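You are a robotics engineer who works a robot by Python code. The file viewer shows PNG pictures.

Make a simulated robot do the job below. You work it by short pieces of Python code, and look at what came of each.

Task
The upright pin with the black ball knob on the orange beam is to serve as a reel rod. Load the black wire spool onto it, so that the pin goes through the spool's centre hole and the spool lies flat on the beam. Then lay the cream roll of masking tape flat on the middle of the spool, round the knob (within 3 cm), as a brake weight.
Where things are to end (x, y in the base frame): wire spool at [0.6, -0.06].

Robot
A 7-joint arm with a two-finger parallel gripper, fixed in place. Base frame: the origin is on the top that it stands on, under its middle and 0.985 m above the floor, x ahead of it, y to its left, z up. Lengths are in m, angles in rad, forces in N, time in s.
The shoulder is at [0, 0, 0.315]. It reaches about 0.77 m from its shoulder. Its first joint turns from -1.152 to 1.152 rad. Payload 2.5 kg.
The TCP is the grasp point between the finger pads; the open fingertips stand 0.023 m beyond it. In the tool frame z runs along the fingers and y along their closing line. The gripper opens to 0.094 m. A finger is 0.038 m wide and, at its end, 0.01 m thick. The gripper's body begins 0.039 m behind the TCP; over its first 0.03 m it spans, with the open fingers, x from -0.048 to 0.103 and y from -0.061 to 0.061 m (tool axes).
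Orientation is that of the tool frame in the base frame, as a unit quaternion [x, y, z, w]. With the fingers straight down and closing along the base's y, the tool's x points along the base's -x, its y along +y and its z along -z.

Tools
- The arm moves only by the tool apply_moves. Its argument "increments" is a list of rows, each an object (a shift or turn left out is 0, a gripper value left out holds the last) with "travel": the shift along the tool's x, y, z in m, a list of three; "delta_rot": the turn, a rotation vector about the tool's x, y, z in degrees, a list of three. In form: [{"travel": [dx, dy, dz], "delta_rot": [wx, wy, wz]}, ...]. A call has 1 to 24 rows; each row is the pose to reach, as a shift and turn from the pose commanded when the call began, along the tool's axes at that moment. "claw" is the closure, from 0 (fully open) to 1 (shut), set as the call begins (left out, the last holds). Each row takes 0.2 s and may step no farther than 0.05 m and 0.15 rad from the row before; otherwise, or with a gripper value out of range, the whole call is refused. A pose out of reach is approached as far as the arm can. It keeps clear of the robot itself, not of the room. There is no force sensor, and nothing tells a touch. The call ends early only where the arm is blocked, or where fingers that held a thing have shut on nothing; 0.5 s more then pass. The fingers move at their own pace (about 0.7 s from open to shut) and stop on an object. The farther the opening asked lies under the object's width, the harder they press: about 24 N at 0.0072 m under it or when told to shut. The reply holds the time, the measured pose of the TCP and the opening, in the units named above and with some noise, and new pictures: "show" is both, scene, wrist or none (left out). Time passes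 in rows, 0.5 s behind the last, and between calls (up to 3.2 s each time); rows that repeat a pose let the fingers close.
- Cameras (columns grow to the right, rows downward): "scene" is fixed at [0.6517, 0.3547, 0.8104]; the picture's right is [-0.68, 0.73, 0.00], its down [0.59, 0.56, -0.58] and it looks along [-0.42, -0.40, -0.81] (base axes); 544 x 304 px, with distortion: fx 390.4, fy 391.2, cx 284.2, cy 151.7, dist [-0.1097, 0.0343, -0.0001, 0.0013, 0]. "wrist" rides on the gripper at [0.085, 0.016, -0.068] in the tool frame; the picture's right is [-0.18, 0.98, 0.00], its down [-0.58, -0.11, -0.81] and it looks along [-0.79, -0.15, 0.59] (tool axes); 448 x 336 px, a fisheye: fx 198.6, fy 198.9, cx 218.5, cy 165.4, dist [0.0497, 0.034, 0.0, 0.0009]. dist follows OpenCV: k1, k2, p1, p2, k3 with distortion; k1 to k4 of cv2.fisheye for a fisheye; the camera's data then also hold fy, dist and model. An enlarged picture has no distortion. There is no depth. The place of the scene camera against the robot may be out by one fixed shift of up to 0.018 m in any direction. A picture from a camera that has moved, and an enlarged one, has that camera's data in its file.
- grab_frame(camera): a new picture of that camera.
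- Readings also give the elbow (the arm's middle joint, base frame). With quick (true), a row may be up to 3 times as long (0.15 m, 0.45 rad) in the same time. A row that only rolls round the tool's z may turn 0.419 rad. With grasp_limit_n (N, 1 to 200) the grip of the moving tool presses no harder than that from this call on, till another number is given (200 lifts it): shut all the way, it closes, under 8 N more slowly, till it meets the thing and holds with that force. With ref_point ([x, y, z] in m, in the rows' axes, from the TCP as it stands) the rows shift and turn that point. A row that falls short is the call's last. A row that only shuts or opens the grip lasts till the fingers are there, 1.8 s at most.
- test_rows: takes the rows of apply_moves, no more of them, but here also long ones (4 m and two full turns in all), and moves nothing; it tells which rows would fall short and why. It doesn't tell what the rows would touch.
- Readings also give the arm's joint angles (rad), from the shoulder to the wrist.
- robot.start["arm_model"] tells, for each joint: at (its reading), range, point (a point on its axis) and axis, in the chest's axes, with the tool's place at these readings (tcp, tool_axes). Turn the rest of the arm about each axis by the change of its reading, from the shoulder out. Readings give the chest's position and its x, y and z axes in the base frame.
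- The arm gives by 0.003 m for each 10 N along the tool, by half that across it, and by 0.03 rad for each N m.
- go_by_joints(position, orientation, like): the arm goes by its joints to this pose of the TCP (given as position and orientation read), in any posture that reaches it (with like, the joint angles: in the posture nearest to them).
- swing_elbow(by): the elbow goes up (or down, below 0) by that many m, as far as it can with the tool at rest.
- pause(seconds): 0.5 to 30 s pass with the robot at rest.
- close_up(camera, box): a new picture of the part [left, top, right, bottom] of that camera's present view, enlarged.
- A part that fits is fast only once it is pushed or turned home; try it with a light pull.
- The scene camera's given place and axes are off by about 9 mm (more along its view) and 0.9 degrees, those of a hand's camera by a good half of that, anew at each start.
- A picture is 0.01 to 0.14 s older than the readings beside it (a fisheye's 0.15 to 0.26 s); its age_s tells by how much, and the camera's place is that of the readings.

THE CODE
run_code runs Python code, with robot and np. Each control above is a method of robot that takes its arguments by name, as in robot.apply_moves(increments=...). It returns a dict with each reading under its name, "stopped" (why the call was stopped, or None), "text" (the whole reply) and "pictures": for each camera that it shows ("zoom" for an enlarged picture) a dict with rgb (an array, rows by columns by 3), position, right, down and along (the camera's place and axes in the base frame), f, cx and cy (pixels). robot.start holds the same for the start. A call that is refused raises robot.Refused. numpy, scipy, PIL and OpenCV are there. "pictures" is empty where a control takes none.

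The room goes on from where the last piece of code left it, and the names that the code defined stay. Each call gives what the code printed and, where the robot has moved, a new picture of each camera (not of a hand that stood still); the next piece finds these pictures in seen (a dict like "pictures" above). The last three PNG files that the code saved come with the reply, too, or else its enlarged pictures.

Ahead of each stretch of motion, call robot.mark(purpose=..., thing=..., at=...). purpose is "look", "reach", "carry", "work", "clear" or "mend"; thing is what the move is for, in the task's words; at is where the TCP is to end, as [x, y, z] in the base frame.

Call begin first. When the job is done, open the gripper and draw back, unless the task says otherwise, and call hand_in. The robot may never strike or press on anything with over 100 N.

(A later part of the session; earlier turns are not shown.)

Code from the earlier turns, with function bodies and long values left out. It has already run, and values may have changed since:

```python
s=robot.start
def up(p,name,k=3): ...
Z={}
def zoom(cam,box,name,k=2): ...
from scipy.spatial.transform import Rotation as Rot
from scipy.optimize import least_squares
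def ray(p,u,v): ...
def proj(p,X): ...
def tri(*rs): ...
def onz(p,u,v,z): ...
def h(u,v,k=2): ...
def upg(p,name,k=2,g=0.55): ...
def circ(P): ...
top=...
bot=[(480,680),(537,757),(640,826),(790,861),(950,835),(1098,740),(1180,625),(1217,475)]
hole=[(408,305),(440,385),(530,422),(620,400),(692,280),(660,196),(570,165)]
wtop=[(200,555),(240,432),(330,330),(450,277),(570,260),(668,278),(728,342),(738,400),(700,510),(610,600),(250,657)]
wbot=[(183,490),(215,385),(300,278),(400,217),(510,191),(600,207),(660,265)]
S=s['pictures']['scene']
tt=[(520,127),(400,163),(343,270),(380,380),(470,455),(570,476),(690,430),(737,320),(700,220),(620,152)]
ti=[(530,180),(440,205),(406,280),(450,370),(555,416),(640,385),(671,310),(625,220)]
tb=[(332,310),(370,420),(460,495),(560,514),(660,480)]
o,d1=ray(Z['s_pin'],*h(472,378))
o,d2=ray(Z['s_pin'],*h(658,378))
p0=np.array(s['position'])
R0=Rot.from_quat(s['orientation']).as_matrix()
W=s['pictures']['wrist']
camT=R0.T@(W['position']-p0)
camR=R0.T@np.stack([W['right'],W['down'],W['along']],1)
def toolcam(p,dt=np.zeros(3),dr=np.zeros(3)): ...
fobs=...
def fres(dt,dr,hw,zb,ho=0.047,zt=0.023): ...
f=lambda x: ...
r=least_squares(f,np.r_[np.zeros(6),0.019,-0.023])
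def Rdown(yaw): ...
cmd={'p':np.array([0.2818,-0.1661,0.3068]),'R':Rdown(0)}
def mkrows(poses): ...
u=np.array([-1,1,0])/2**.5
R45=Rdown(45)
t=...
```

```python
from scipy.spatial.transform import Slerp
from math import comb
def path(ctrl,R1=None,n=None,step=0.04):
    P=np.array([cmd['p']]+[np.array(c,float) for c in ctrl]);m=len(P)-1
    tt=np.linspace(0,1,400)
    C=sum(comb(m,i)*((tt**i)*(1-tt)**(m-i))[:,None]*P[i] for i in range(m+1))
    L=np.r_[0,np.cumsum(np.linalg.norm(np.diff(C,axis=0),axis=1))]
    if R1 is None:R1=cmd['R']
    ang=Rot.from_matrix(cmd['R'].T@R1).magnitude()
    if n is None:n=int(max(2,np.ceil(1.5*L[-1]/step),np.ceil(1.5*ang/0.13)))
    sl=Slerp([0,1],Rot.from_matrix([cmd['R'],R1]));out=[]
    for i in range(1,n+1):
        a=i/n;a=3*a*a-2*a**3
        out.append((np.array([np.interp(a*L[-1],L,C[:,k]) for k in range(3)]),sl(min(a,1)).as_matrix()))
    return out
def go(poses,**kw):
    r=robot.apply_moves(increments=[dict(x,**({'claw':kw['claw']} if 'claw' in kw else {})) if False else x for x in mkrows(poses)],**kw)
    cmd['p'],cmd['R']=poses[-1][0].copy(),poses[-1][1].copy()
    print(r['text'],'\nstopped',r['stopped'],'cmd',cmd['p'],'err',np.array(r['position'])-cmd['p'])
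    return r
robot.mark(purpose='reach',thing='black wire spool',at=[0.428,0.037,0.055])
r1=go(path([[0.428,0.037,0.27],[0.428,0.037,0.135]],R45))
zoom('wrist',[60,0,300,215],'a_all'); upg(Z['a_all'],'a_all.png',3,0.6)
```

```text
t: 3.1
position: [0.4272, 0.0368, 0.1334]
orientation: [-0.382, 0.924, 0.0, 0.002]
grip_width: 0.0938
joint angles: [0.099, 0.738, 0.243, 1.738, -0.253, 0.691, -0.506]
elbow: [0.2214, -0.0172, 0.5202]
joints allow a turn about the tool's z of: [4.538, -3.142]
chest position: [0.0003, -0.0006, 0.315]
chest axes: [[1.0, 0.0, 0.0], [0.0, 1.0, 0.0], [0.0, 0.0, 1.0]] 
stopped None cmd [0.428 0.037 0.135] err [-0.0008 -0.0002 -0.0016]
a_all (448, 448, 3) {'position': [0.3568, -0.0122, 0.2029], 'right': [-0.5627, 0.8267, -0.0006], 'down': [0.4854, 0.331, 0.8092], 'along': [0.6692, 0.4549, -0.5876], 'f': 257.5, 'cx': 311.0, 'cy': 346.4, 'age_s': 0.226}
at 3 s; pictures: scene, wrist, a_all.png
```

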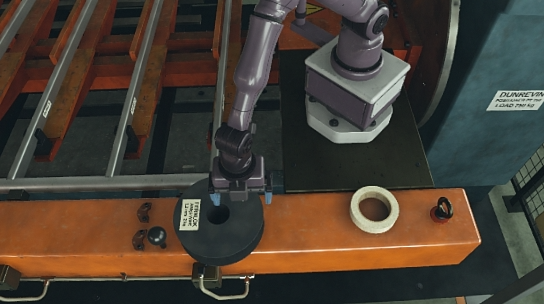

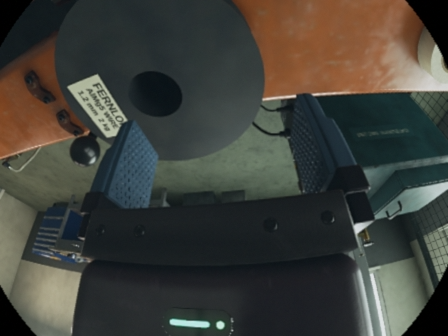

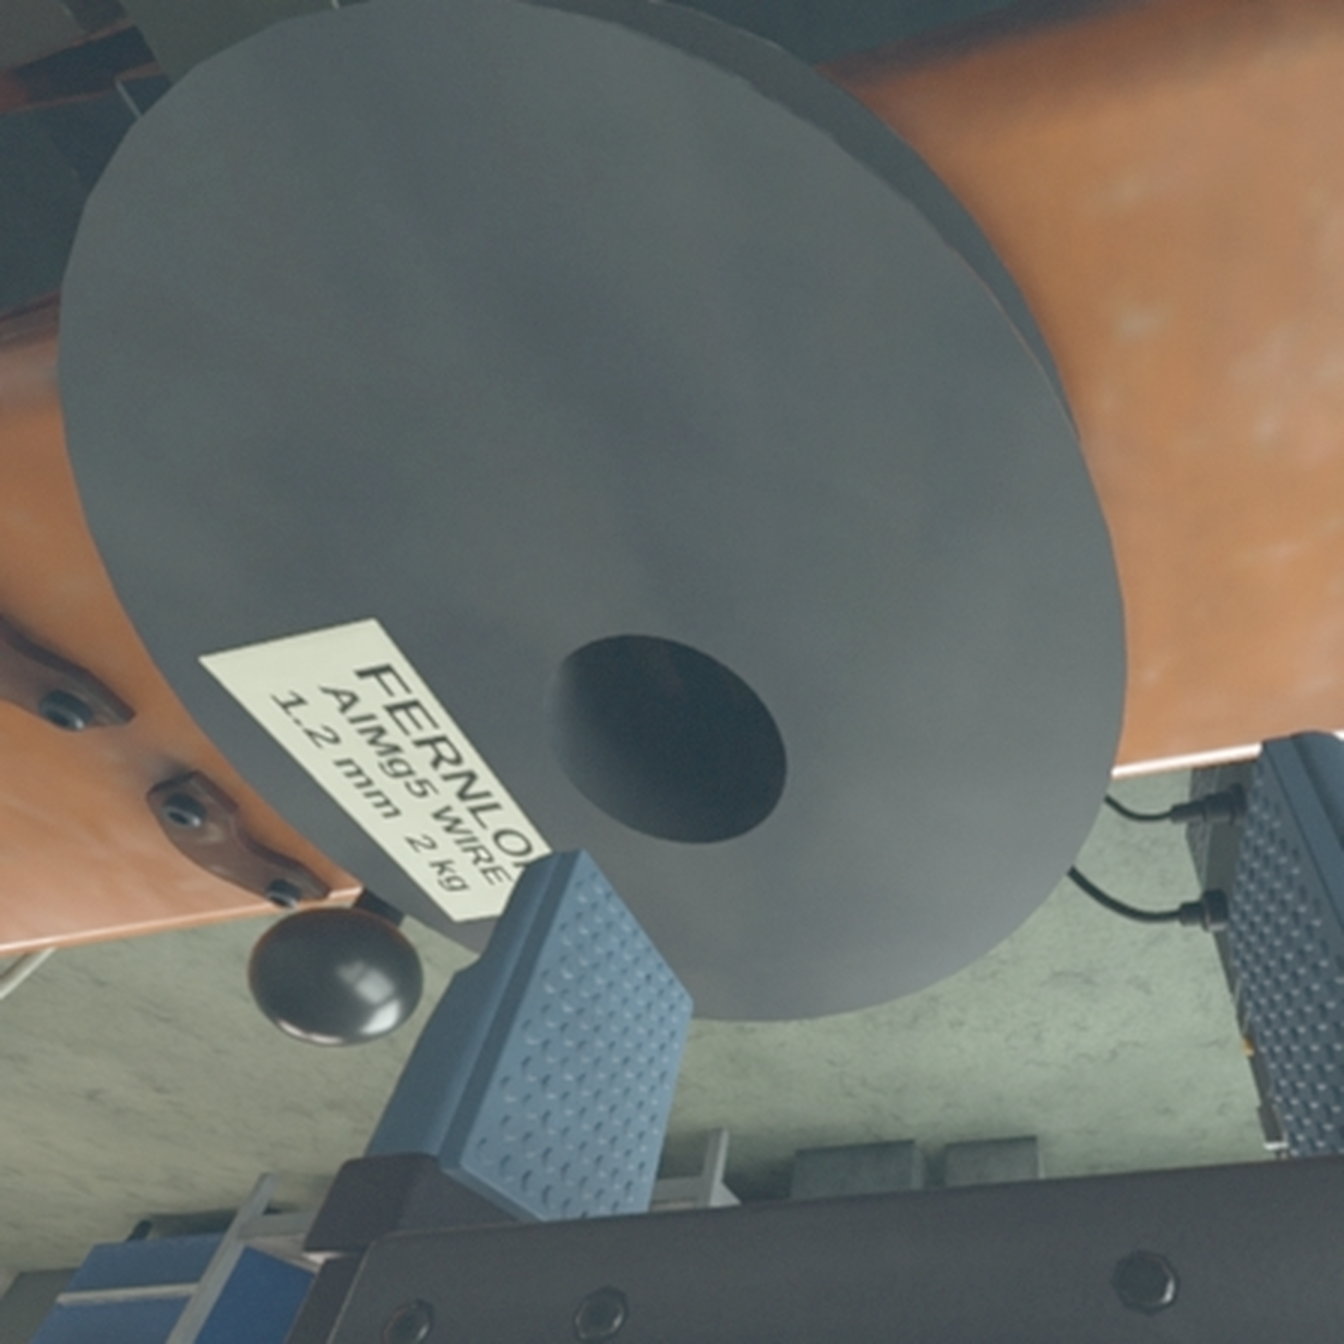

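```python
zoom('wrist',[20,60,130,175],'a_knob'); upg(Z['a_knob'],'a_knob.png',3,0.6)
zoom('wrist',[115,55,195,135],'a_hole'); upg(Z['a_hole'],'a_hole.png',2,0.55)
zoom('scene',[195,160,290,220],'a_sg'); upg(Z['a_sg'],'a_sg.png',3,0.6)
for i in range(3):
    g=robot.grab_frame(camera='wrist'); print(g['text'][:120].replace('\n',' '),g['pictures']['wrist']['position'])
```

```text
a_knob (448, 448, 3) {'position': [0.3568, -0.0122, 0.2029], 'right': [-0.5627, 0.8267, -0.0006], 'down': [0.4854, 0.331, 0.8092], 'along': [0.6692, 0.4549, -0.5876], 'f': 441.3, 'cx': 656.3, 'cy': 383.4, 'age_s': 0.226}
a_hole (448, 448, 3) {'position': [0.3568, -0.0122, 0.2029], 'right': [-0.5627, 0.8267, -0.0006], 'down': [0.4854, 0.331, 0.8092], 'along': [0.6692, 0.4549, -0.5876], 'f': 889.0, 'cx': 551.8, 'cy': 584.9, 'age_s': 0.226}
a_sg (307, 544, 3) {'position': [0.6517, 0.3547, 0.8104], 'right': [-0.6827, 0.7307, 0.0], 'down': [0.595, 0.5558, -0.5806], 'along': [-0.4243, -0.3964, -0.8142], 'f': 1982.6, 'cx': 486.1, 'cy': -42.3, 'age_s': 0.029}
taken [ 0.3568 -0.0122  0.2029]
taken [ 0.3568 -0.0122  0.2029]
taken [ 0.3568 -0.0122  0.2029]
at 3 s; pictures: a_knob.png, a_hole.png, a_sg.png
```

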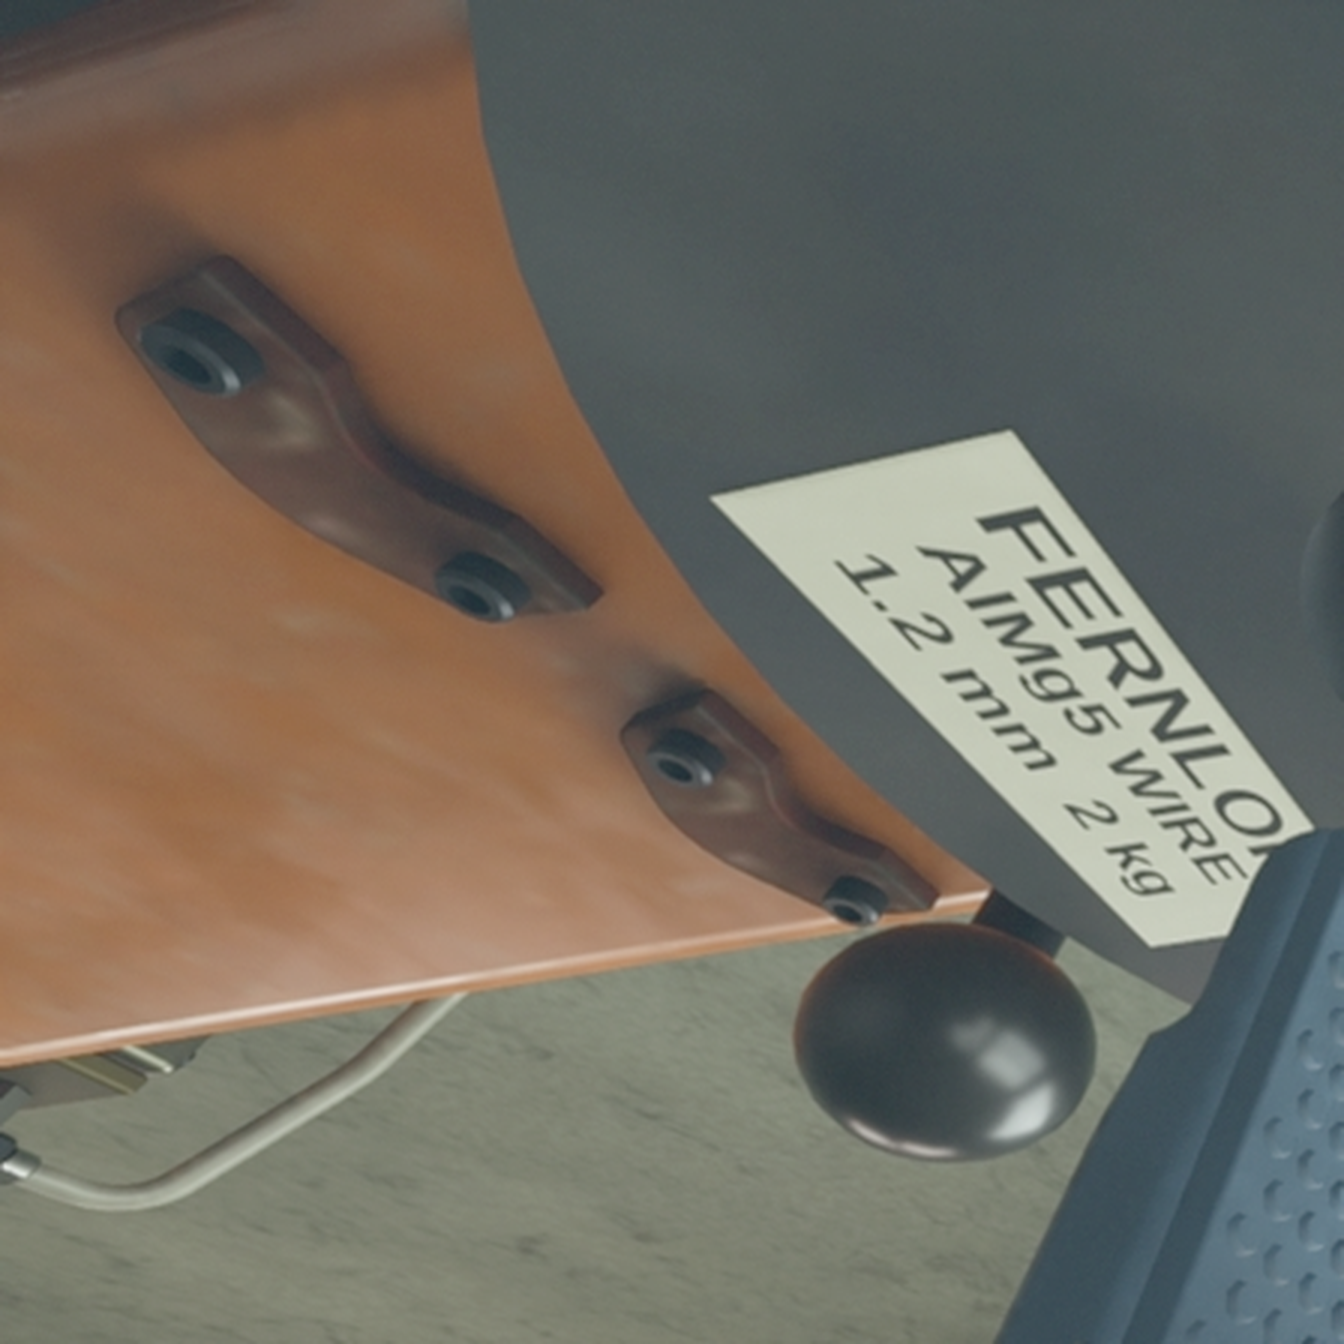

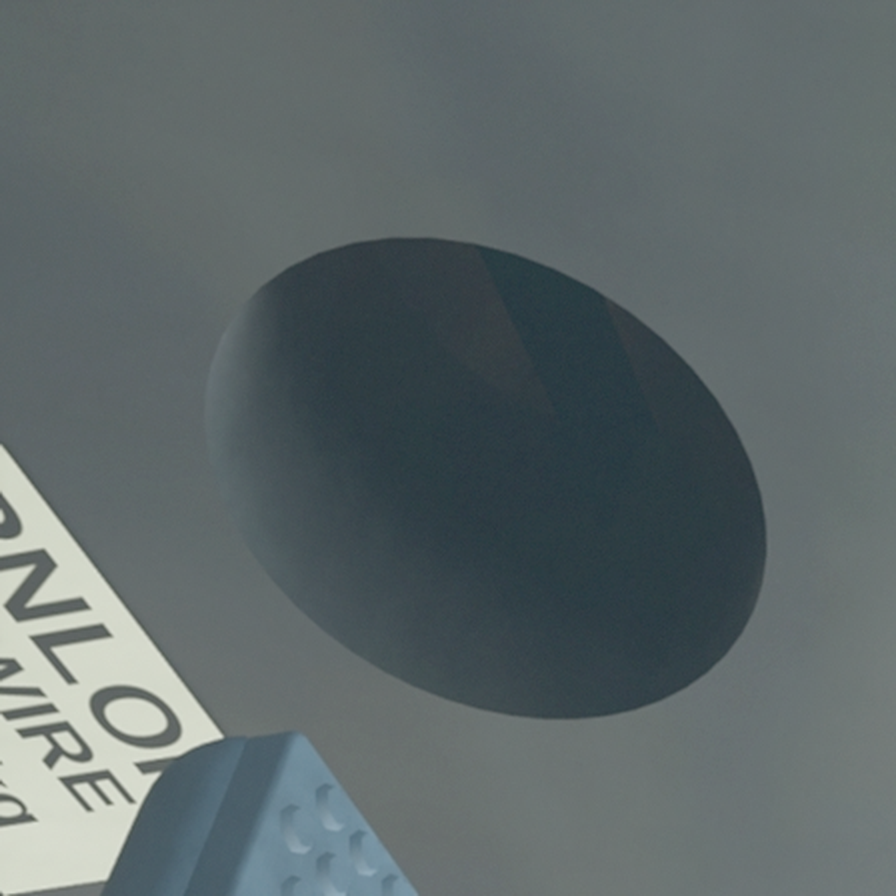

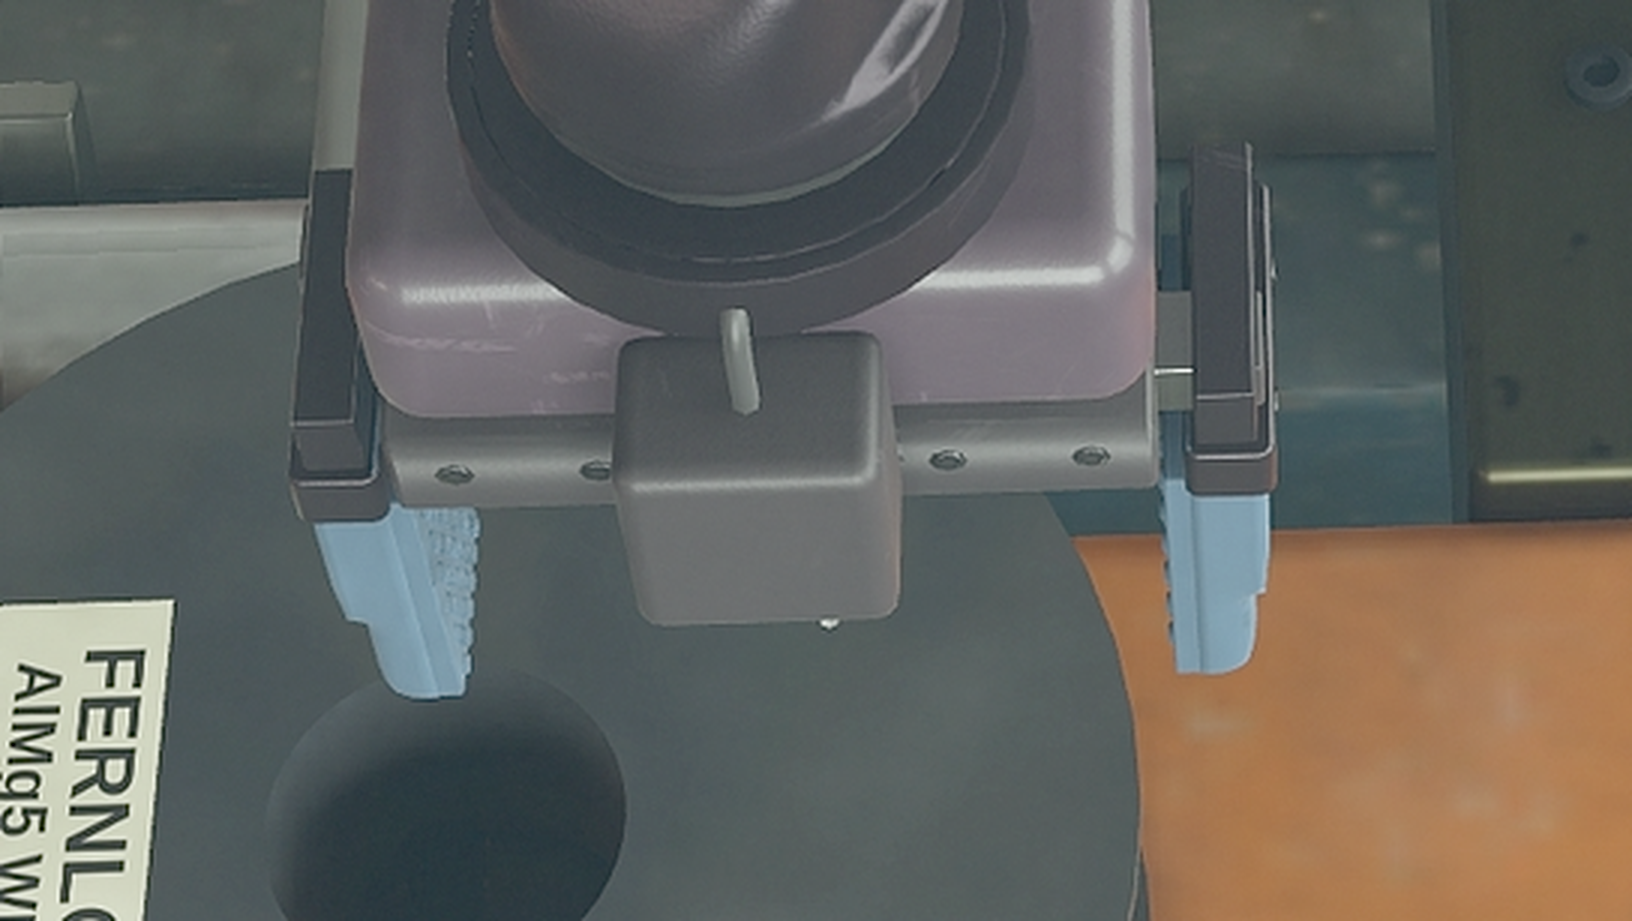

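```python
views={'w1':0,'wf_l':0,'wf_r':0,'a_all':1,'a_knob':1,'a_hole':1}
KS={'w1':2,'wf_l':2,'wf_r':2,'a_all':3,'a_knob':3,'a_hole':2,'s_pin':2,'s_spool':3,'s_hole':2,'s_grip':3,'a_sg':3,'s_tape':2}
camT=np.array([0.0848,0.016,-0.0679])
def toolpose(p):
    Rc=np.stack([p['right'],p['down'],p['along']],1);R=Rot.from_matrix(Rc@camR.T).as_matrix()
    return p['position']-R@camT,R
rd=[s,r1]
for r_,n in ((s,'w1'),(r1,'a_all')):
    R=Rot.from_quat(r_['orientation']).as_matrix();p=Z[n]
    print(R.T@(p['position']-r_['position']),(R.T@np.stack([p['right'],p['down'],p['along']],1)).ravel())
AM=s['arm_model']
def fk(q):
    R=np.eye(3);t=np.zeros(3)
    for i in range(7):
        a=np.array(AM['axis'][i]);a/=np.linalg.norm(a);pt=np.array(AM['point'][i])
        Ri=Rot.from_rotvec(a*(q[i]-AM['at'][i])).as_matrix()
        t=t+R@(pt-Ri@pt);R=R@Ri
    return R@np.array(AM['tcp'])+t+[0,0,0.315],R@np.array(AM['tool_axes']).T
print(fk(s['joint angles'])[0],fk(r1['joint angles']))
```

```text
[ 0.0843  0.0162 -0.0677] [-0.1826 -0.5816 -0.7928  0.9832 -0.107  -0.1479  0.0011 -0.8065  0.5913]
[ 0.0842  0.0149 -0.0698] [-0.1853 -0.5804 -0.7929  0.9827 -0.1096 -0.1496 -0.0002 -0.8069  0.5908]
[ 0.2814 -0.1663  0.3066] (array([0.4284, 0.0373, 0.135 ]), array([[-0.7081, -0.7061,  0.005 ],
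       [-0.7061,  0.7081,  0.0029],
       [-0.0056, -0.0015, -1.    ]]))
at 3 s; pictures: none, as the robot has not moved
```

```python
camT=np.array([0.0846,0.0159,-0.0677])
def corr(p,P,iswrist,vi=None):
    q=dict(p);Rc=np.stack([p['right'],p['down'],p['along']],1)
    if iswrist:
        tp,R=toolpose(p)
        pos=p['position']+R@P['wt'];Rn=R@Rot.from_rotvec(P['wr']).as_matrix()@R.T@Rc
        if vi is not None:
            pos=pos+P['v%d'%vi][:3];Rn=Rot.from_rotvec(P['v%d'%vi][3:]).as_matrix()@Rn
    else:
        pos=p['position']+P['st'];Rn=Rot.from_rotvec(P['sr']).as_matrix()@Rc
    q['position']=pos;q['right'],q['down'],q['along']=Rn.T;return q
ptobs={'lab1':[('s_pin',(814,43)),('w1',(234,607)),('a_knob',(710,496))],
'lab2':[('s_pin',(978,37)),('w1',(305,548)),('a_knob',(1012,430))],
'lab3':[('s_pin',(779,325)),('a_knob',(1151,946))],
's1':[('s_pin',(470,90)),('w1',(64,656)),('a_knob',(186,366))],
's2':[('s_pin',(448,216)),('w1',(113,680)),('a_knob',(474,598))],
's3':[('s_pin',(424,343)),('w1',(158,706)),('a_knob',(676,770))],
's4':[('s_pin',(397,482)),('w1',(202,727)),('a_knob',(849,912))]}
holeobs=[('s_hole',a) for a in hole[:6]]+[('a_hole',a) for a in [(205,410),(250,299),(320,253),(410,237),(482,247),(605,295),(700,378),(767,540),(735,645),(660,701),(565,719),(440,696),(330,632)]]
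topobs=[('s_spool',a) for a in top]+[('w1',a) for a in wtop]+[('a_all',a) for a in [(58,340),(80,505),(170,685),(362,886),(760,1021),(930,985),(1070,867),(1113,775),(1127,660),(1100,510),(135,122)]]
knobobs=[('s_pin',a) for a in [(472,380),(659,375),(570,288),(560,469)]]+[('w1',a) for a in [(242,739),(326,738),(285,700),(282,779)]]+[('a_knob',a) for a in [(794,1040),(1096,1045),(940,922),(948,1162)]]
sfobs=[('a_sg',(466,694),'a_all',(-0.0181,-0.047,0.023)),('a_sg',(1177,673),'a_all',(-0.0181,0.047,0.023)),
('s_grip',(584,556),'w1',(-0.0181,-0.047,0.023)),('s_grip',(733,462),'w1',(0.0181,-0.047,0.023))]
P0={'wt':r.x[:3].copy(),'wr':r.x[3:6].copy(),'st':np.zeros(3),'sr':np.zeros(3),'fg':np.array([0.0181,-0.0278]),
'sp':np.array([0.47,-0.005,0.046,0.1,0.026]),'kn':np.array([0.596,-0.06,0.05,0.02]),'v0':np.zeros(6),'v1':np.zeros(6)}
for k,o in ptobs.items(): P0[k]=tri(*[ray(Z[n],*h(*a,KS[n])) for n,a in o])[0]
def solve(P0):
    keys=list(P0);sz=np.cumsum([0]+[len(P0[k]) for k in keys])
    un=lambda x:{k:x[sz[i]:sz[i+1]] for i,k in enumerate(keys)}
    def res(x,parts=False):
        P=un(x);C={n:corr(Z[n],P,n in views,views.get(n)) for n in KS};R={}
        R['f']=fres(P['wt'],P['wr'],*P['fg'])/1.0
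        R['pt']=np.concatenate([(proj(C[n],P[k])[0]-h(*a,KS[n]))/0.6 for k,o in ptobs.items() for n,a in o])
        def cr(obs,rad):
            out=[]
            for n,a in obs:
                X=onz(C[n],*h(*a,KS[n]),P['sp'][2]);sg=0.0002+0.7*((X-C[n]['position'])@C[n]['along'])/C[n]['f']
                out.append((np.linalg.norm(X[:2]-P['sp'][:2])-rad)/sg)
            return np.array(out)
        R['hole']=cr(holeobs,P['sp'][4]);R['top']=cr(topobs,P['sp'][3])
        kk=[]
        for n,a in knobobs:
            o,d=ray(C[n],*h(*a,KS[n]));kk.append((np.linalg.norm(np.cross(P['kn'][:3]-o,d))-P['kn'][3])/0.0004)
        R['kn']=np.array(kk)
        ss=[]
        for n,a,wv,pt in sfobs:
            tp,Rt=toolpose(Z[wv]);ss+=list((proj(C[n],tp+P['v%d'%views[wv]][:3]+Rt@pt)[0]-h(*a,KS[n]))/1.5)
        R['sf']=np.array(ss)
        R['lab']=np.array([(P[k][2]-P['sp'][2]-0.0003)/0.0004 for k in P if k.startswith('lab')])
        R['prior']=np.r_[P['wt']/0.003,P['wr']/0.006,P['st']/0.01,P['sr']/0.01,(P['fg'][0]-0.0185)/0.0005]
        R['v']=np.concatenate([np.r_[P[k][:3]/0.0004,P[k][3:]/0.001] for k in P if k[0]=='v'])
        return R if parts else np.concatenate(list(R.values()))
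    o=least_squares(res,np.concatenate([P0[k] for k in keys]),x_scale=0.001,loss='soft_l1',f_scale=2)
    sd=un(np.sqrt(np.diag(np.linalg.inv(o.jac.T@o.jac))));P=un(o.x)
    for k in P:print(k,P[k],'+-',sd[k])
    for k,v in res(o.x,True).items():print(k,np.round(v,1))
    return P
P=solve(P0)
```

```text
wt [-0.0022  0.0005  0.0024] +- [0.0002 0.0002 0.0003]
wr [-0.0041 -0.0099  0.0042] +- [0.0013 0.002  0.0019]
st [0.005  0.0055 0.0133] +- [0.0035 0.0027 0.0032]
sr [ 0.0065 -0.0009 -0.0058] +- [0.0036 0.004  0.003 ]
fg [ 0.0182 -0.0278] +- [0.0001 0.0002]
sp [ 0.474  -0.0015  0.0491  0.0995  0.0257] +- [0.0007 0.0005 0.0007 0.0003 0.0001]
kn [ 0.5996 -0.0575  0.0522  0.0205] +- [0.001  0.0007 0.0008 0.0001]
v0 [ 0.0006  0.0004  0.0001  0.0001 -0.0015 -0.0003] +- [0.0005 0.0004 0.0004 0.0009 0.0012 0.0009]
v1 [-0.0007 -0.0004 -0.0001 -0.0005  0.0009  0.    ] +- [0.0005 0.0004 0.0004 0.001  0.001  0.0009]
lab1 [ 0.5052 -0.0858  0.0492] +- [0.0008 0.0006 0.0007]
lab2 [ 0.477  -0.0574  0.0495] +- [0.0007 0.0005 0.0007]
lab3 [ 0.5578 -0.0331  0.0496] +- [0.0009 0.0006 0.0007]
s1 [ 0.5653 -0.1658  0.0049] +- [0.0011 0.0008 0.001 ]
s2 [ 0.5902 -0.1404  0.0046] +- [0.0011 0.0008 0.001 ]
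s3 [ 0.6144 -0.1165  0.0051] +- [0.0012 0.0008 0.001 ]
s4 [ 0.6397 -0.0914  0.0048] +- [0.0012 0.0008 0.001 ]
f [ 0.2 -0.   0.1  0.1  0.8 -0.1 -0.8 -1.2 -0.8  0.7 -0.1  0.4]
pt [ 1.   0.1 -0.8 -0.1 -0.4  0.6  0.6  0.6 -0.  -1.  -0.7  0.4  0.5  0.6
 -0.6 -0.2 -0.1 -0.8 -1.1  0.4  0.5  0.   0.3  0.4  0.3  1.3 -0.2 -0.4
 -0.7 -0.8  0.1 -0.3  0.7 -0.1 -0.1 -0.1  0.4  1.3  0.3 -0.7]
hole [-1.  -0.5 -0.3  0.4  0.2  2.1  0.4 -0.  -0.1 -0.1 -0.8 -0.3 -0.6 -0.1
  0.5  0.6  0.5  0.4 -0.5]
top [ 0.2  0.7  0.4 -0.1  0.1  1.7 -0.5  0.8 -1.1 -0.5  1.   0.2 -0.6  2.8
  8.5  2.9 -0.4 -0.1 -1.1 -0.9  1.4  0.4 -0.3 -0.6 -0.3 -1.2  0.3 -0.6
 -0.5 -0.4 -0.2 -0.7 -1.4 -0.2]
kn [-0.  -0.2 -0.2 -0.5  0.3  0.8 -0.7  0.5 -0.2  0.3  0.6 -0.6]
sf [ 0.4 -1.2 -0.8 -1.2 -0.  -1.2 -0.9 -0.5]
lab [-0.5  0.1  0.4]
prior [-0.7  0.2  0.8 -0.7 -1.6  0.7  0.5  0.5  1.3  0.7 -0.1 -0.6 -0.6]
v [ 1.6  1.   0.2  0.1 -1.5 -0.3 -1.7 -1.  -0.2 -0.5  0.9  0. ]
at 3 s; pictures: none, as the robot has not moved
```

```python
g=np.r_[P['sp'][:2],0.056]+0.0585*u
robot.mark(purpose='reach',thing='black wire spool',at=g.tolist())
r2=go(path([g+[0,0,0.065],g+[0,0,0.05],g],n=6))
zoom('wrist',[60,20,330,215],'b_all'); upg(Z['b_all'],'b_all.png',3,0.55)
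zoom('wrist',[20,100,170,235],'b_knob'); upg(Z['b_knob'],'b_knob.png',3,0.55)
zoom('scene',[195,175,290,235],'b_sg'); upg(Z['b_sg'],'b_sg.png',3,0.6)
print(toolpose(Z['b_all']),fk(r2['joint angles'])[0])
```

```text
t: 4.6
position: [0.4323, 0.0362, 0.0547]
orientation: [-0.382, 0.924, 0.0, 0.002]
grip_width: 0.0938
joint angles: [0.056, 0.946, 0.19, 1.672, -0.293, 0.548, -0.476]
elbow: [0.2582, -0.0096, 0.4687]
joints allow a turn about the tool's z of: [4.538, -3.142]
chest position: [0.0003, -0.0006, 0.315]
chest axes: [[1.0, 0.0, 0.0], [0.0, 1.0, 0.0], [0.0, 0.0, 1.0]] 
stopped None cmd [0.4326 0.0399 0.056 ] err [-0.0003 -0.0037 -0.0013]
b_all (448, 448, 3) {'position': [0.3624, -0.0114, 0.1234], 'right': [-0.5637, 0.826, 0.0011], 'down': [0.4867, 0.331, 0.8085], 'along': [0.6674, 0.4563, -0.5886], 'f': 239.7, 'cx': 274.1, 'cy': 312.7, 'age_s': 0.209}
b_knob (448, 448, 3) {'position': [0.3624, -0.0114, 0.1234], 'right': [-0.5637, 0.826, 0.0011], 'down': [0.4867, 0.331, 0.8085], 'along': [0.6674, 0.4563, -0.5886], 'f': 385.8, 'cx': 543.6, 'cy': 217.6, 'age_s': 0.209}
b_sg (307, 544, 3) {'position': [0.6517, 0.3547, 0.8104], 'right': [-0.6827, 0.7307, 0.0], 'down': [0.595, 0.5558, -0.5806], 'along': [-0.4243, -0.3964, -0.8142], 'f': 1973.7, 'cx': 485.5, 'cy': -117.9, 'age_s': 0.045}
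(array([0.4337, 0.0372, 0.056 ]), array([[-0.7092, -0.705 ,  0.0015],
       [-0.705 ,  0.7092,  0.0038],
       [-0.0038,  0.0016, -1.    ]])) [0.433  0.0385 0.056 ]
at 5 s; pictures: scene, wrist, b_all.png, b_knob.png, b_sg.png
```

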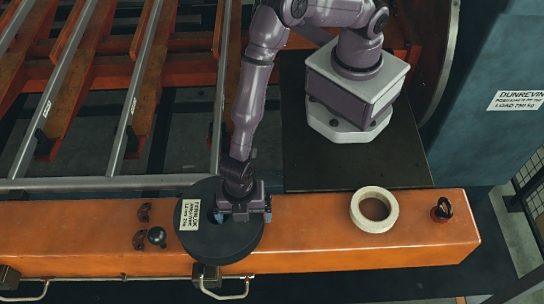

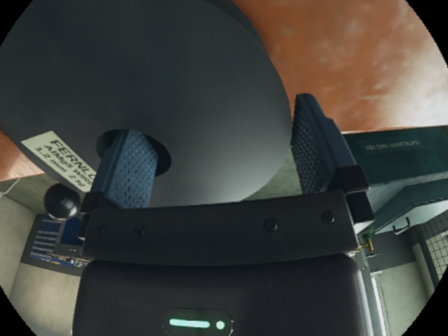

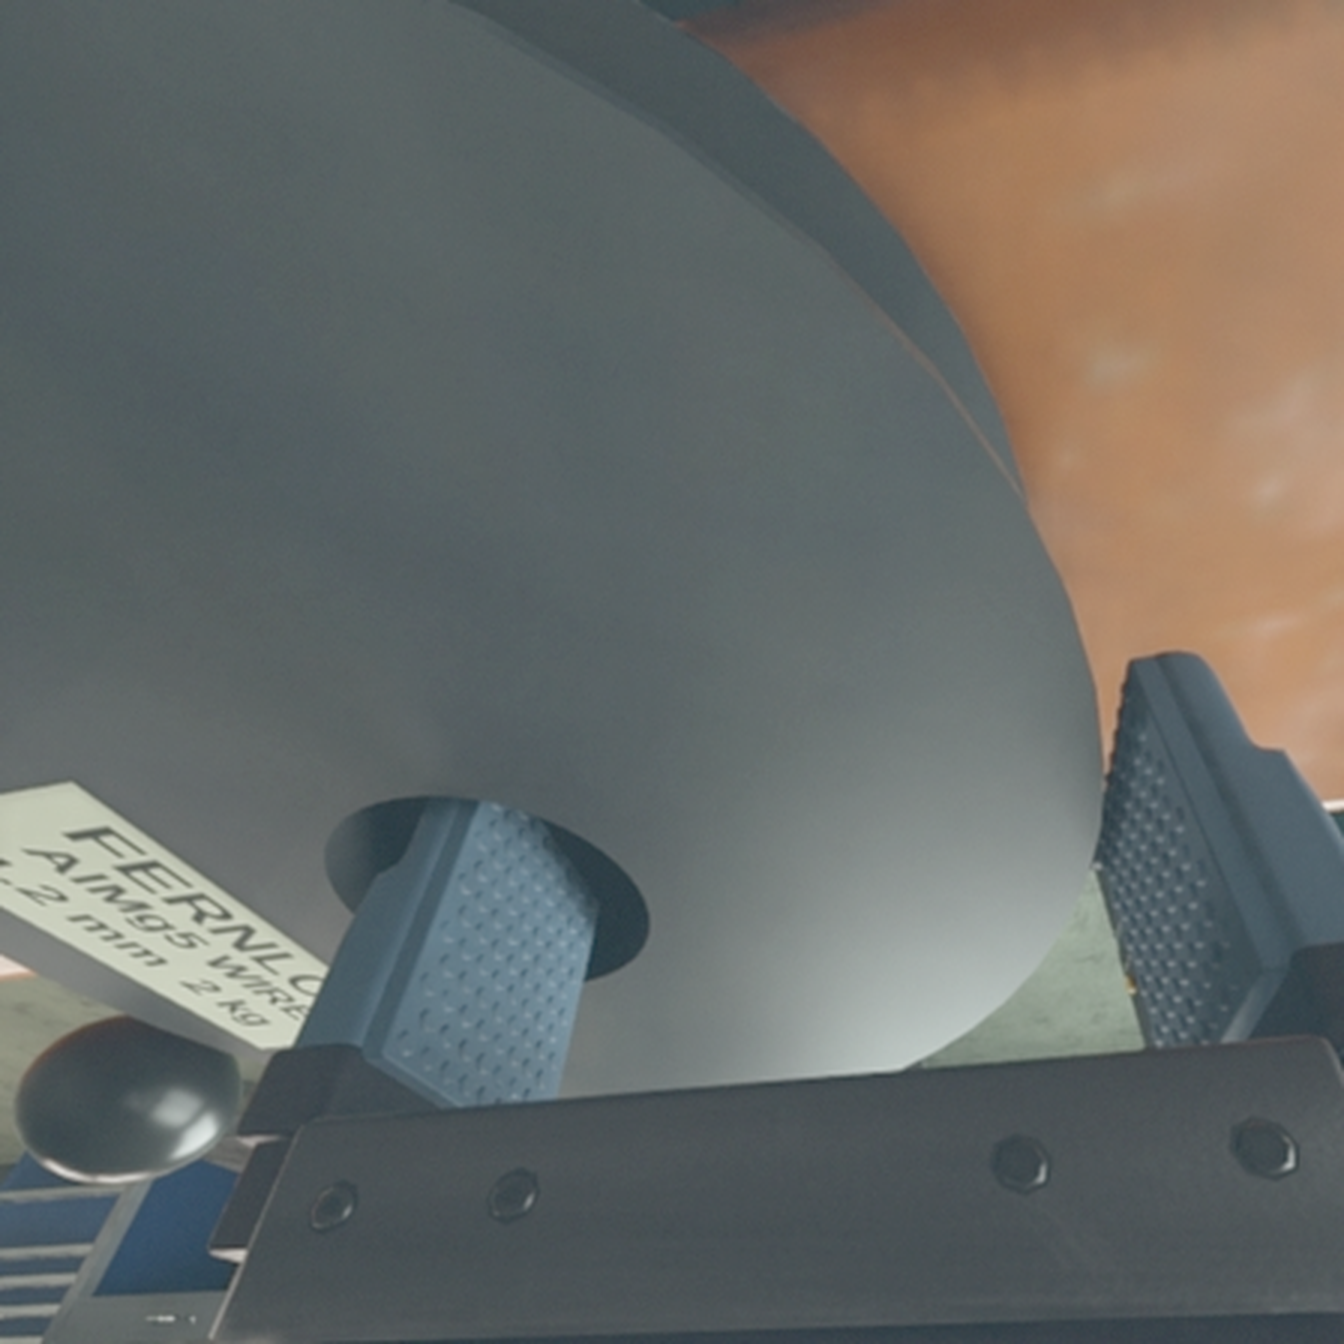

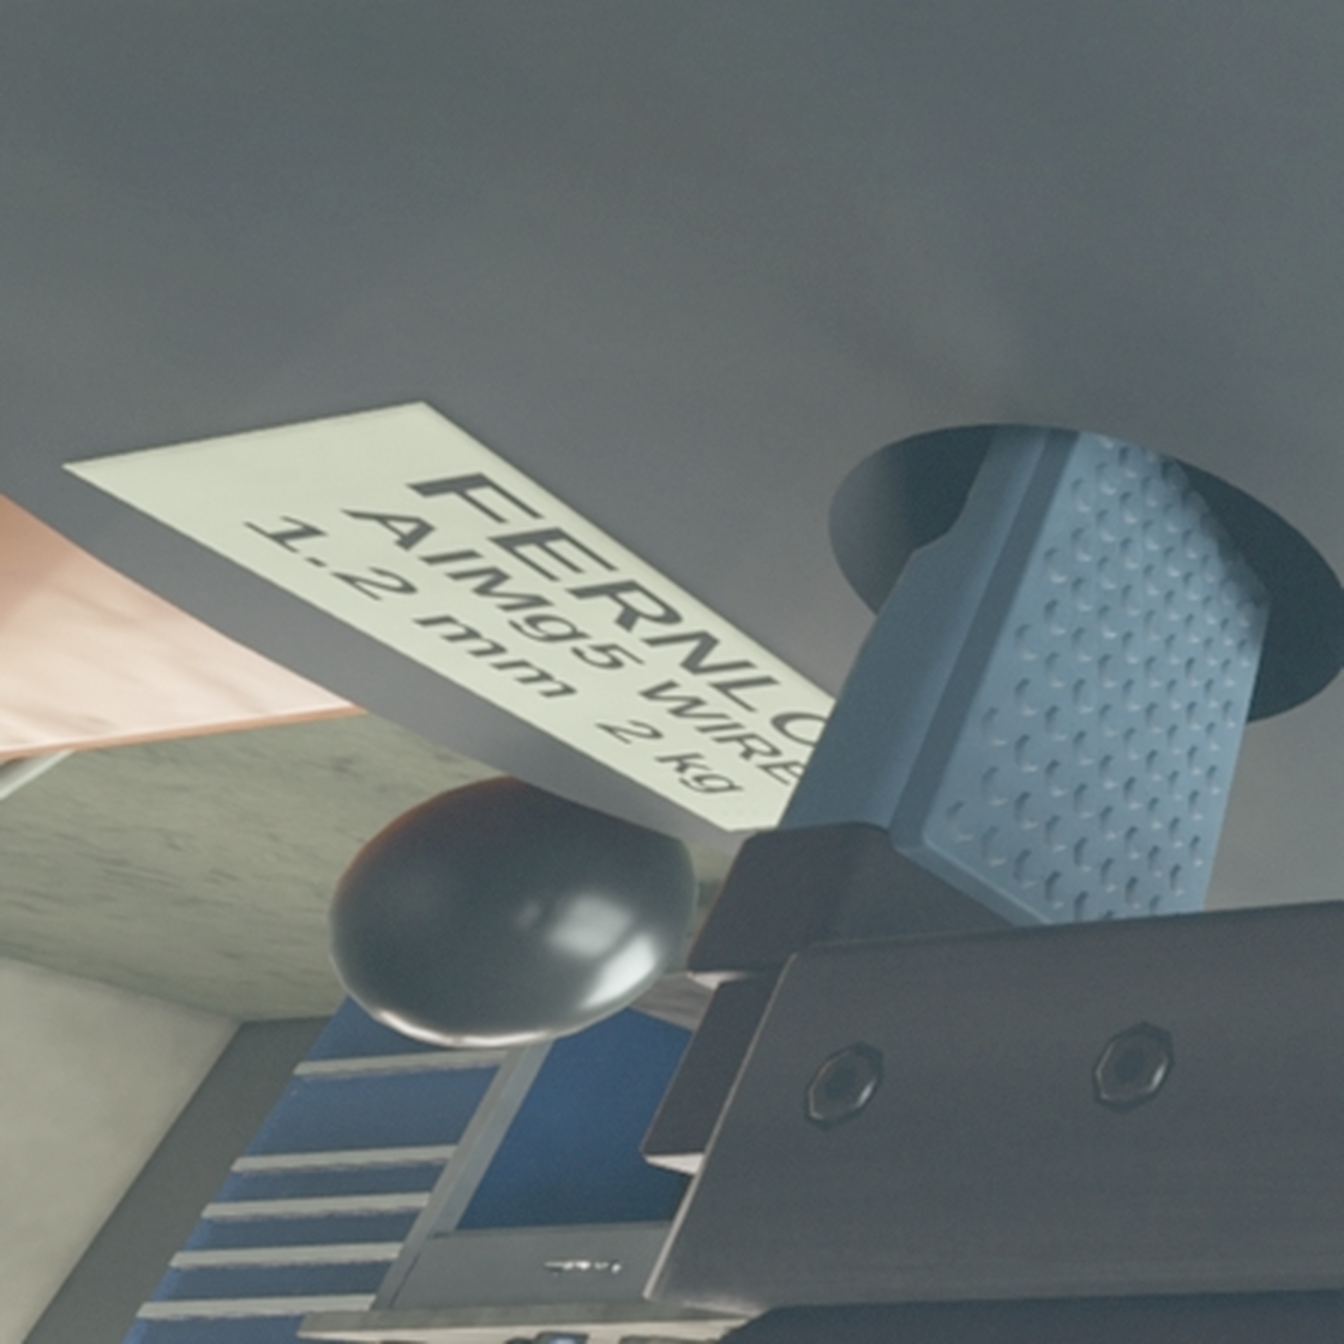

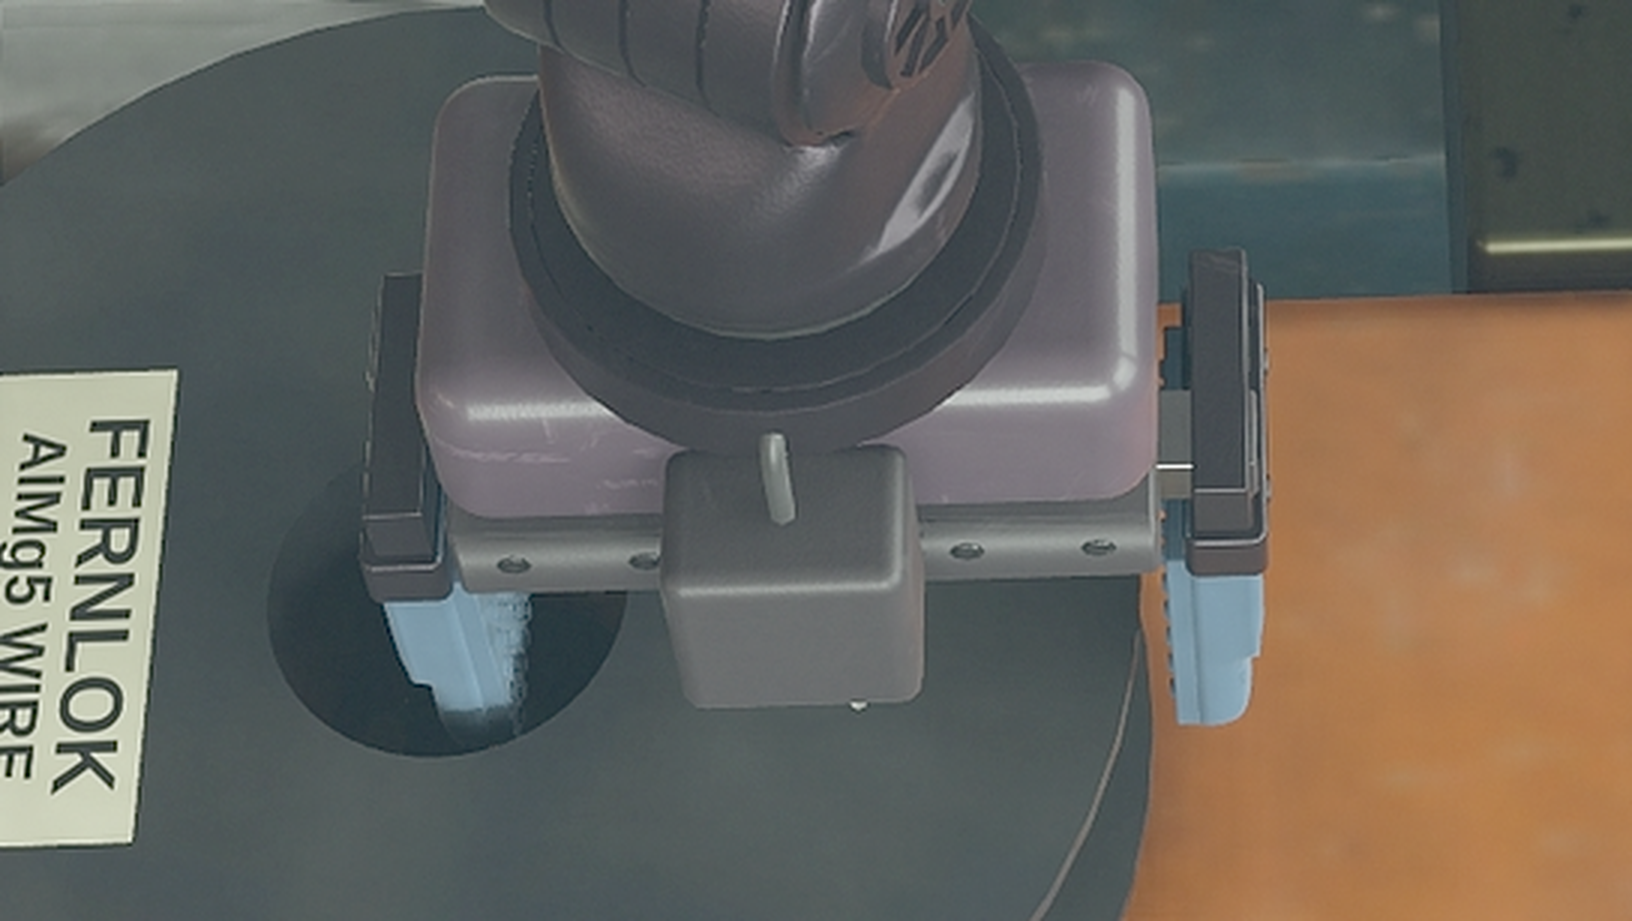

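```python
views.update({'b_all':2,'b_knob':2});KS.update({'b_all':3,'b_knob':3,'b_sg':3})
ptobs['lab1']+=[('b_knob',(62,466))];ptobs['lab2']+=[('b_knob',(423,402)),('b_sg',(177,370))];ptobs['lab3']+=[('b_knob',(730,830))]
holeobs+=[('b_all',a) for a in [(325,857),(360,810),(440,796),(555,823),(625,872),(650,920),(630,963),(590,980),(352,911)]]+[('b_sg',a) for a in [(268,610),(310,705),(430,757),(550,718),(626,600)]]
topobs+=[('b_all',a) for a in [(1098,700),(1103,790),(1092,868),(1040,965),(920,1063),(1062,580)]]
knobobs+=[('b_knob',a) for a in [(329,920),(480,1047),(696,885),(400,815),(640,998)]]
sfobs+=[('b_sg',(1178,724),'b_all',(-0.0181,0.047,0.023))]
P['v2']=np.zeros(6)
P=solve(P)
tp,Rt=toolpose(Z['b_all']);tp=tp+P['v2'][:3]
print('tcp',tp,'spool centre in tool',Rt.T@(P['sp'][:3]-tp))
```

```text
wt [-0.0022  0.0007  0.0022] +- [0.0002 0.0002 0.0003]
wr [-0.0032 -0.0089  0.0049] +- [0.0013 0.0019 0.0018]
st [0.005  0.008  0.0134] +- [0.0036 0.0027 0.003 ]
sr [ 0.0051 -0.0017 -0.0044] +- [0.0035 0.0039 0.003 ]
fg [ 0.0183 -0.028 ] +- [0.0001 0.0002]
sp [ 0.4747 -0.0013  0.0475  0.0997  0.0257] +- [0.0005 0.0004 0.001  0.0003 0.0001]
kn [ 0.6008 -0.0575  0.0504  0.0206] +- [0.0008 0.0005 0.001  0.0001]
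v0 [ 0.0008  0.0004 -0.0001 -0.     -0.0011 -0.0001] +- [0.0006 0.0004 0.0004 0.0009 0.0011 0.0009]
v1 [-0.0002 -0.0002 -0.0013 -0.0003  0.0016  0.0006] +- [0.0003 0.0003 0.0007 0.0009 0.0012 0.0009]
lab1 [ 0.5061 -0.0859  0.0477] +- [0.0006 0.0005 0.001 ]
lab2 [ 0.4778 -0.0575  0.0478] +- [0.0006 0.0004 0.001 ]
lab3 [ 0.5588 -0.033   0.0477] +- [0.0007 0.0005 0.001 ]
s1 [ 0.5664 -0.1664  0.003 ] +- [0.001  0.0008 0.0012]
s2 [ 0.5914 -0.1408  0.0026] +- [0.001  0.0007 0.0012]
s3 [ 0.6156 -0.1168  0.0031] +- [0.001  0.0007 0.0012]
s4 [ 0.641  -0.0916  0.0028] +- [0.0011 0.0007 0.0013]
v2 [-0.0005 -0.0002  0.0028 -0.0005 -0.0009 -0.0011] +- [0.0004 0.0003 0.0009 0.001  0.0011 0.0011]
f [ 0.8 -0.3  0.7  0.2  0.9 -0.1 -1.  -1.4 -0.9  0.9 -0.4  0.7]
pt [ 0.9 -0.  -0.8  0.1 -0.4  1.1  0.  -0.4  0.5  0.6 -0.2 -1.  -0.9  0.6
 -0.3 -0.   1.   0.7  0.7  0.9  0.  -0.5 -0.8  0.6 -0.2 -0.9 -1.2  0.5
  0.7  0.   0.2  0.3  0.2  1.3 -0.1 -0.4 -0.8 -0.8  0.1 -0.2  0.8 -0.1
 -0.2 -0.2  0.5  1.3  0.4 -0.7]
hole [-0.9 -0.4 -0.1  0.7  0.3  2.1  0.3 -0.1 -0.1 -0.1 -0.7 -0.1 -0.3  0.3
  0.9  0.9  0.7  0.5 -0.4  0.1  0.1  0.   0.1 -0.3 -0.1 -0.1 -0.7 -0.6
  0.3 -1.2 -0.5 -0.7 -0.2]
top [ 0.2  0.8  0.5 -0.   0.1  1.7 -0.3  1.  -0.9 -0.4  1.   0.1 -0.5  2.6
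  8.3  2.8 -0.5  0.  -0.9 -0.7  1.5  0.4 -0.2 -0.4 -0.2 -1.   0.3 -0.7
 -0.4 -0.2  0.1 -0.4 -1.2 -0.1 -0.7 -0.9 -0.  -0.3  0.7 -0.7]
kn [-0.2 -0.3 -0.2 -0.7  0.3  0.5 -1.   0.6 -0.2  0.   0.3 -0.5 -0.2 -0.6
  0.3  0.9  1. ]
sf [ 0.4 -1.7 -1.2 -1.6  0.2 -1.7 -0.7 -1.  -1.6 -4. ]
lab [-0.3  0.  -0.1]
prior [-0.7  0.2  0.7 -0.5 -1.5  0.8  0.5  0.8  1.3  0.5 -0.2 -0.4 -0.5]
v [ 2.1  1.  -0.3 -0.  -1.1 -0.1 -0.4 -0.4 -3.1 -0.3  1.6  0.6 -1.3 -0.6
  6.9 -0.5 -0.9 -1.1]
tcp [0.4332 0.037  0.0588] spool centre in tool [-0.0023 -0.0565  0.0112]
at 5 s; pictures: none, as the robot has not moved
```

```python
zoom('wrist',[20,100,170,235],'c_knob'); upg(Z['c_knob'],'c_knob.png',3,0.55)
zoom('scene',[195,175,290,235],'c_sg'); upg(Z['c_sg'],'c_sg.png',3,0.6)
```

```text
c_knob (448, 448, 3) {'position': [0.3624, -0.0114, 0.1234], 'right': [-0.5637, 0.826, 0.0011], 'down': [0.4867, 0.331, 0.8085], 'along': [0.6674, 0.4563, -0.5886], 'f': 385.8, 'cx': 543.6, 'cy': 217.6, 'age_s': 0.209}
c_sg (307, 544, 3) {'position': [0.6517, 0.3547, 0.8104], 'right': [-0.6827, 0.7307, 0.0], 'down': [0.595, 0.5558, -0.5806], 'along': [-0.4243, -0.3964, -0.8142], 'f': 1973.7, 'cx': 485.5, 'cy': -117.9, 'age_s': 0.045}
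at 5 s; pictures: c_knob.png, c_sg.png
```

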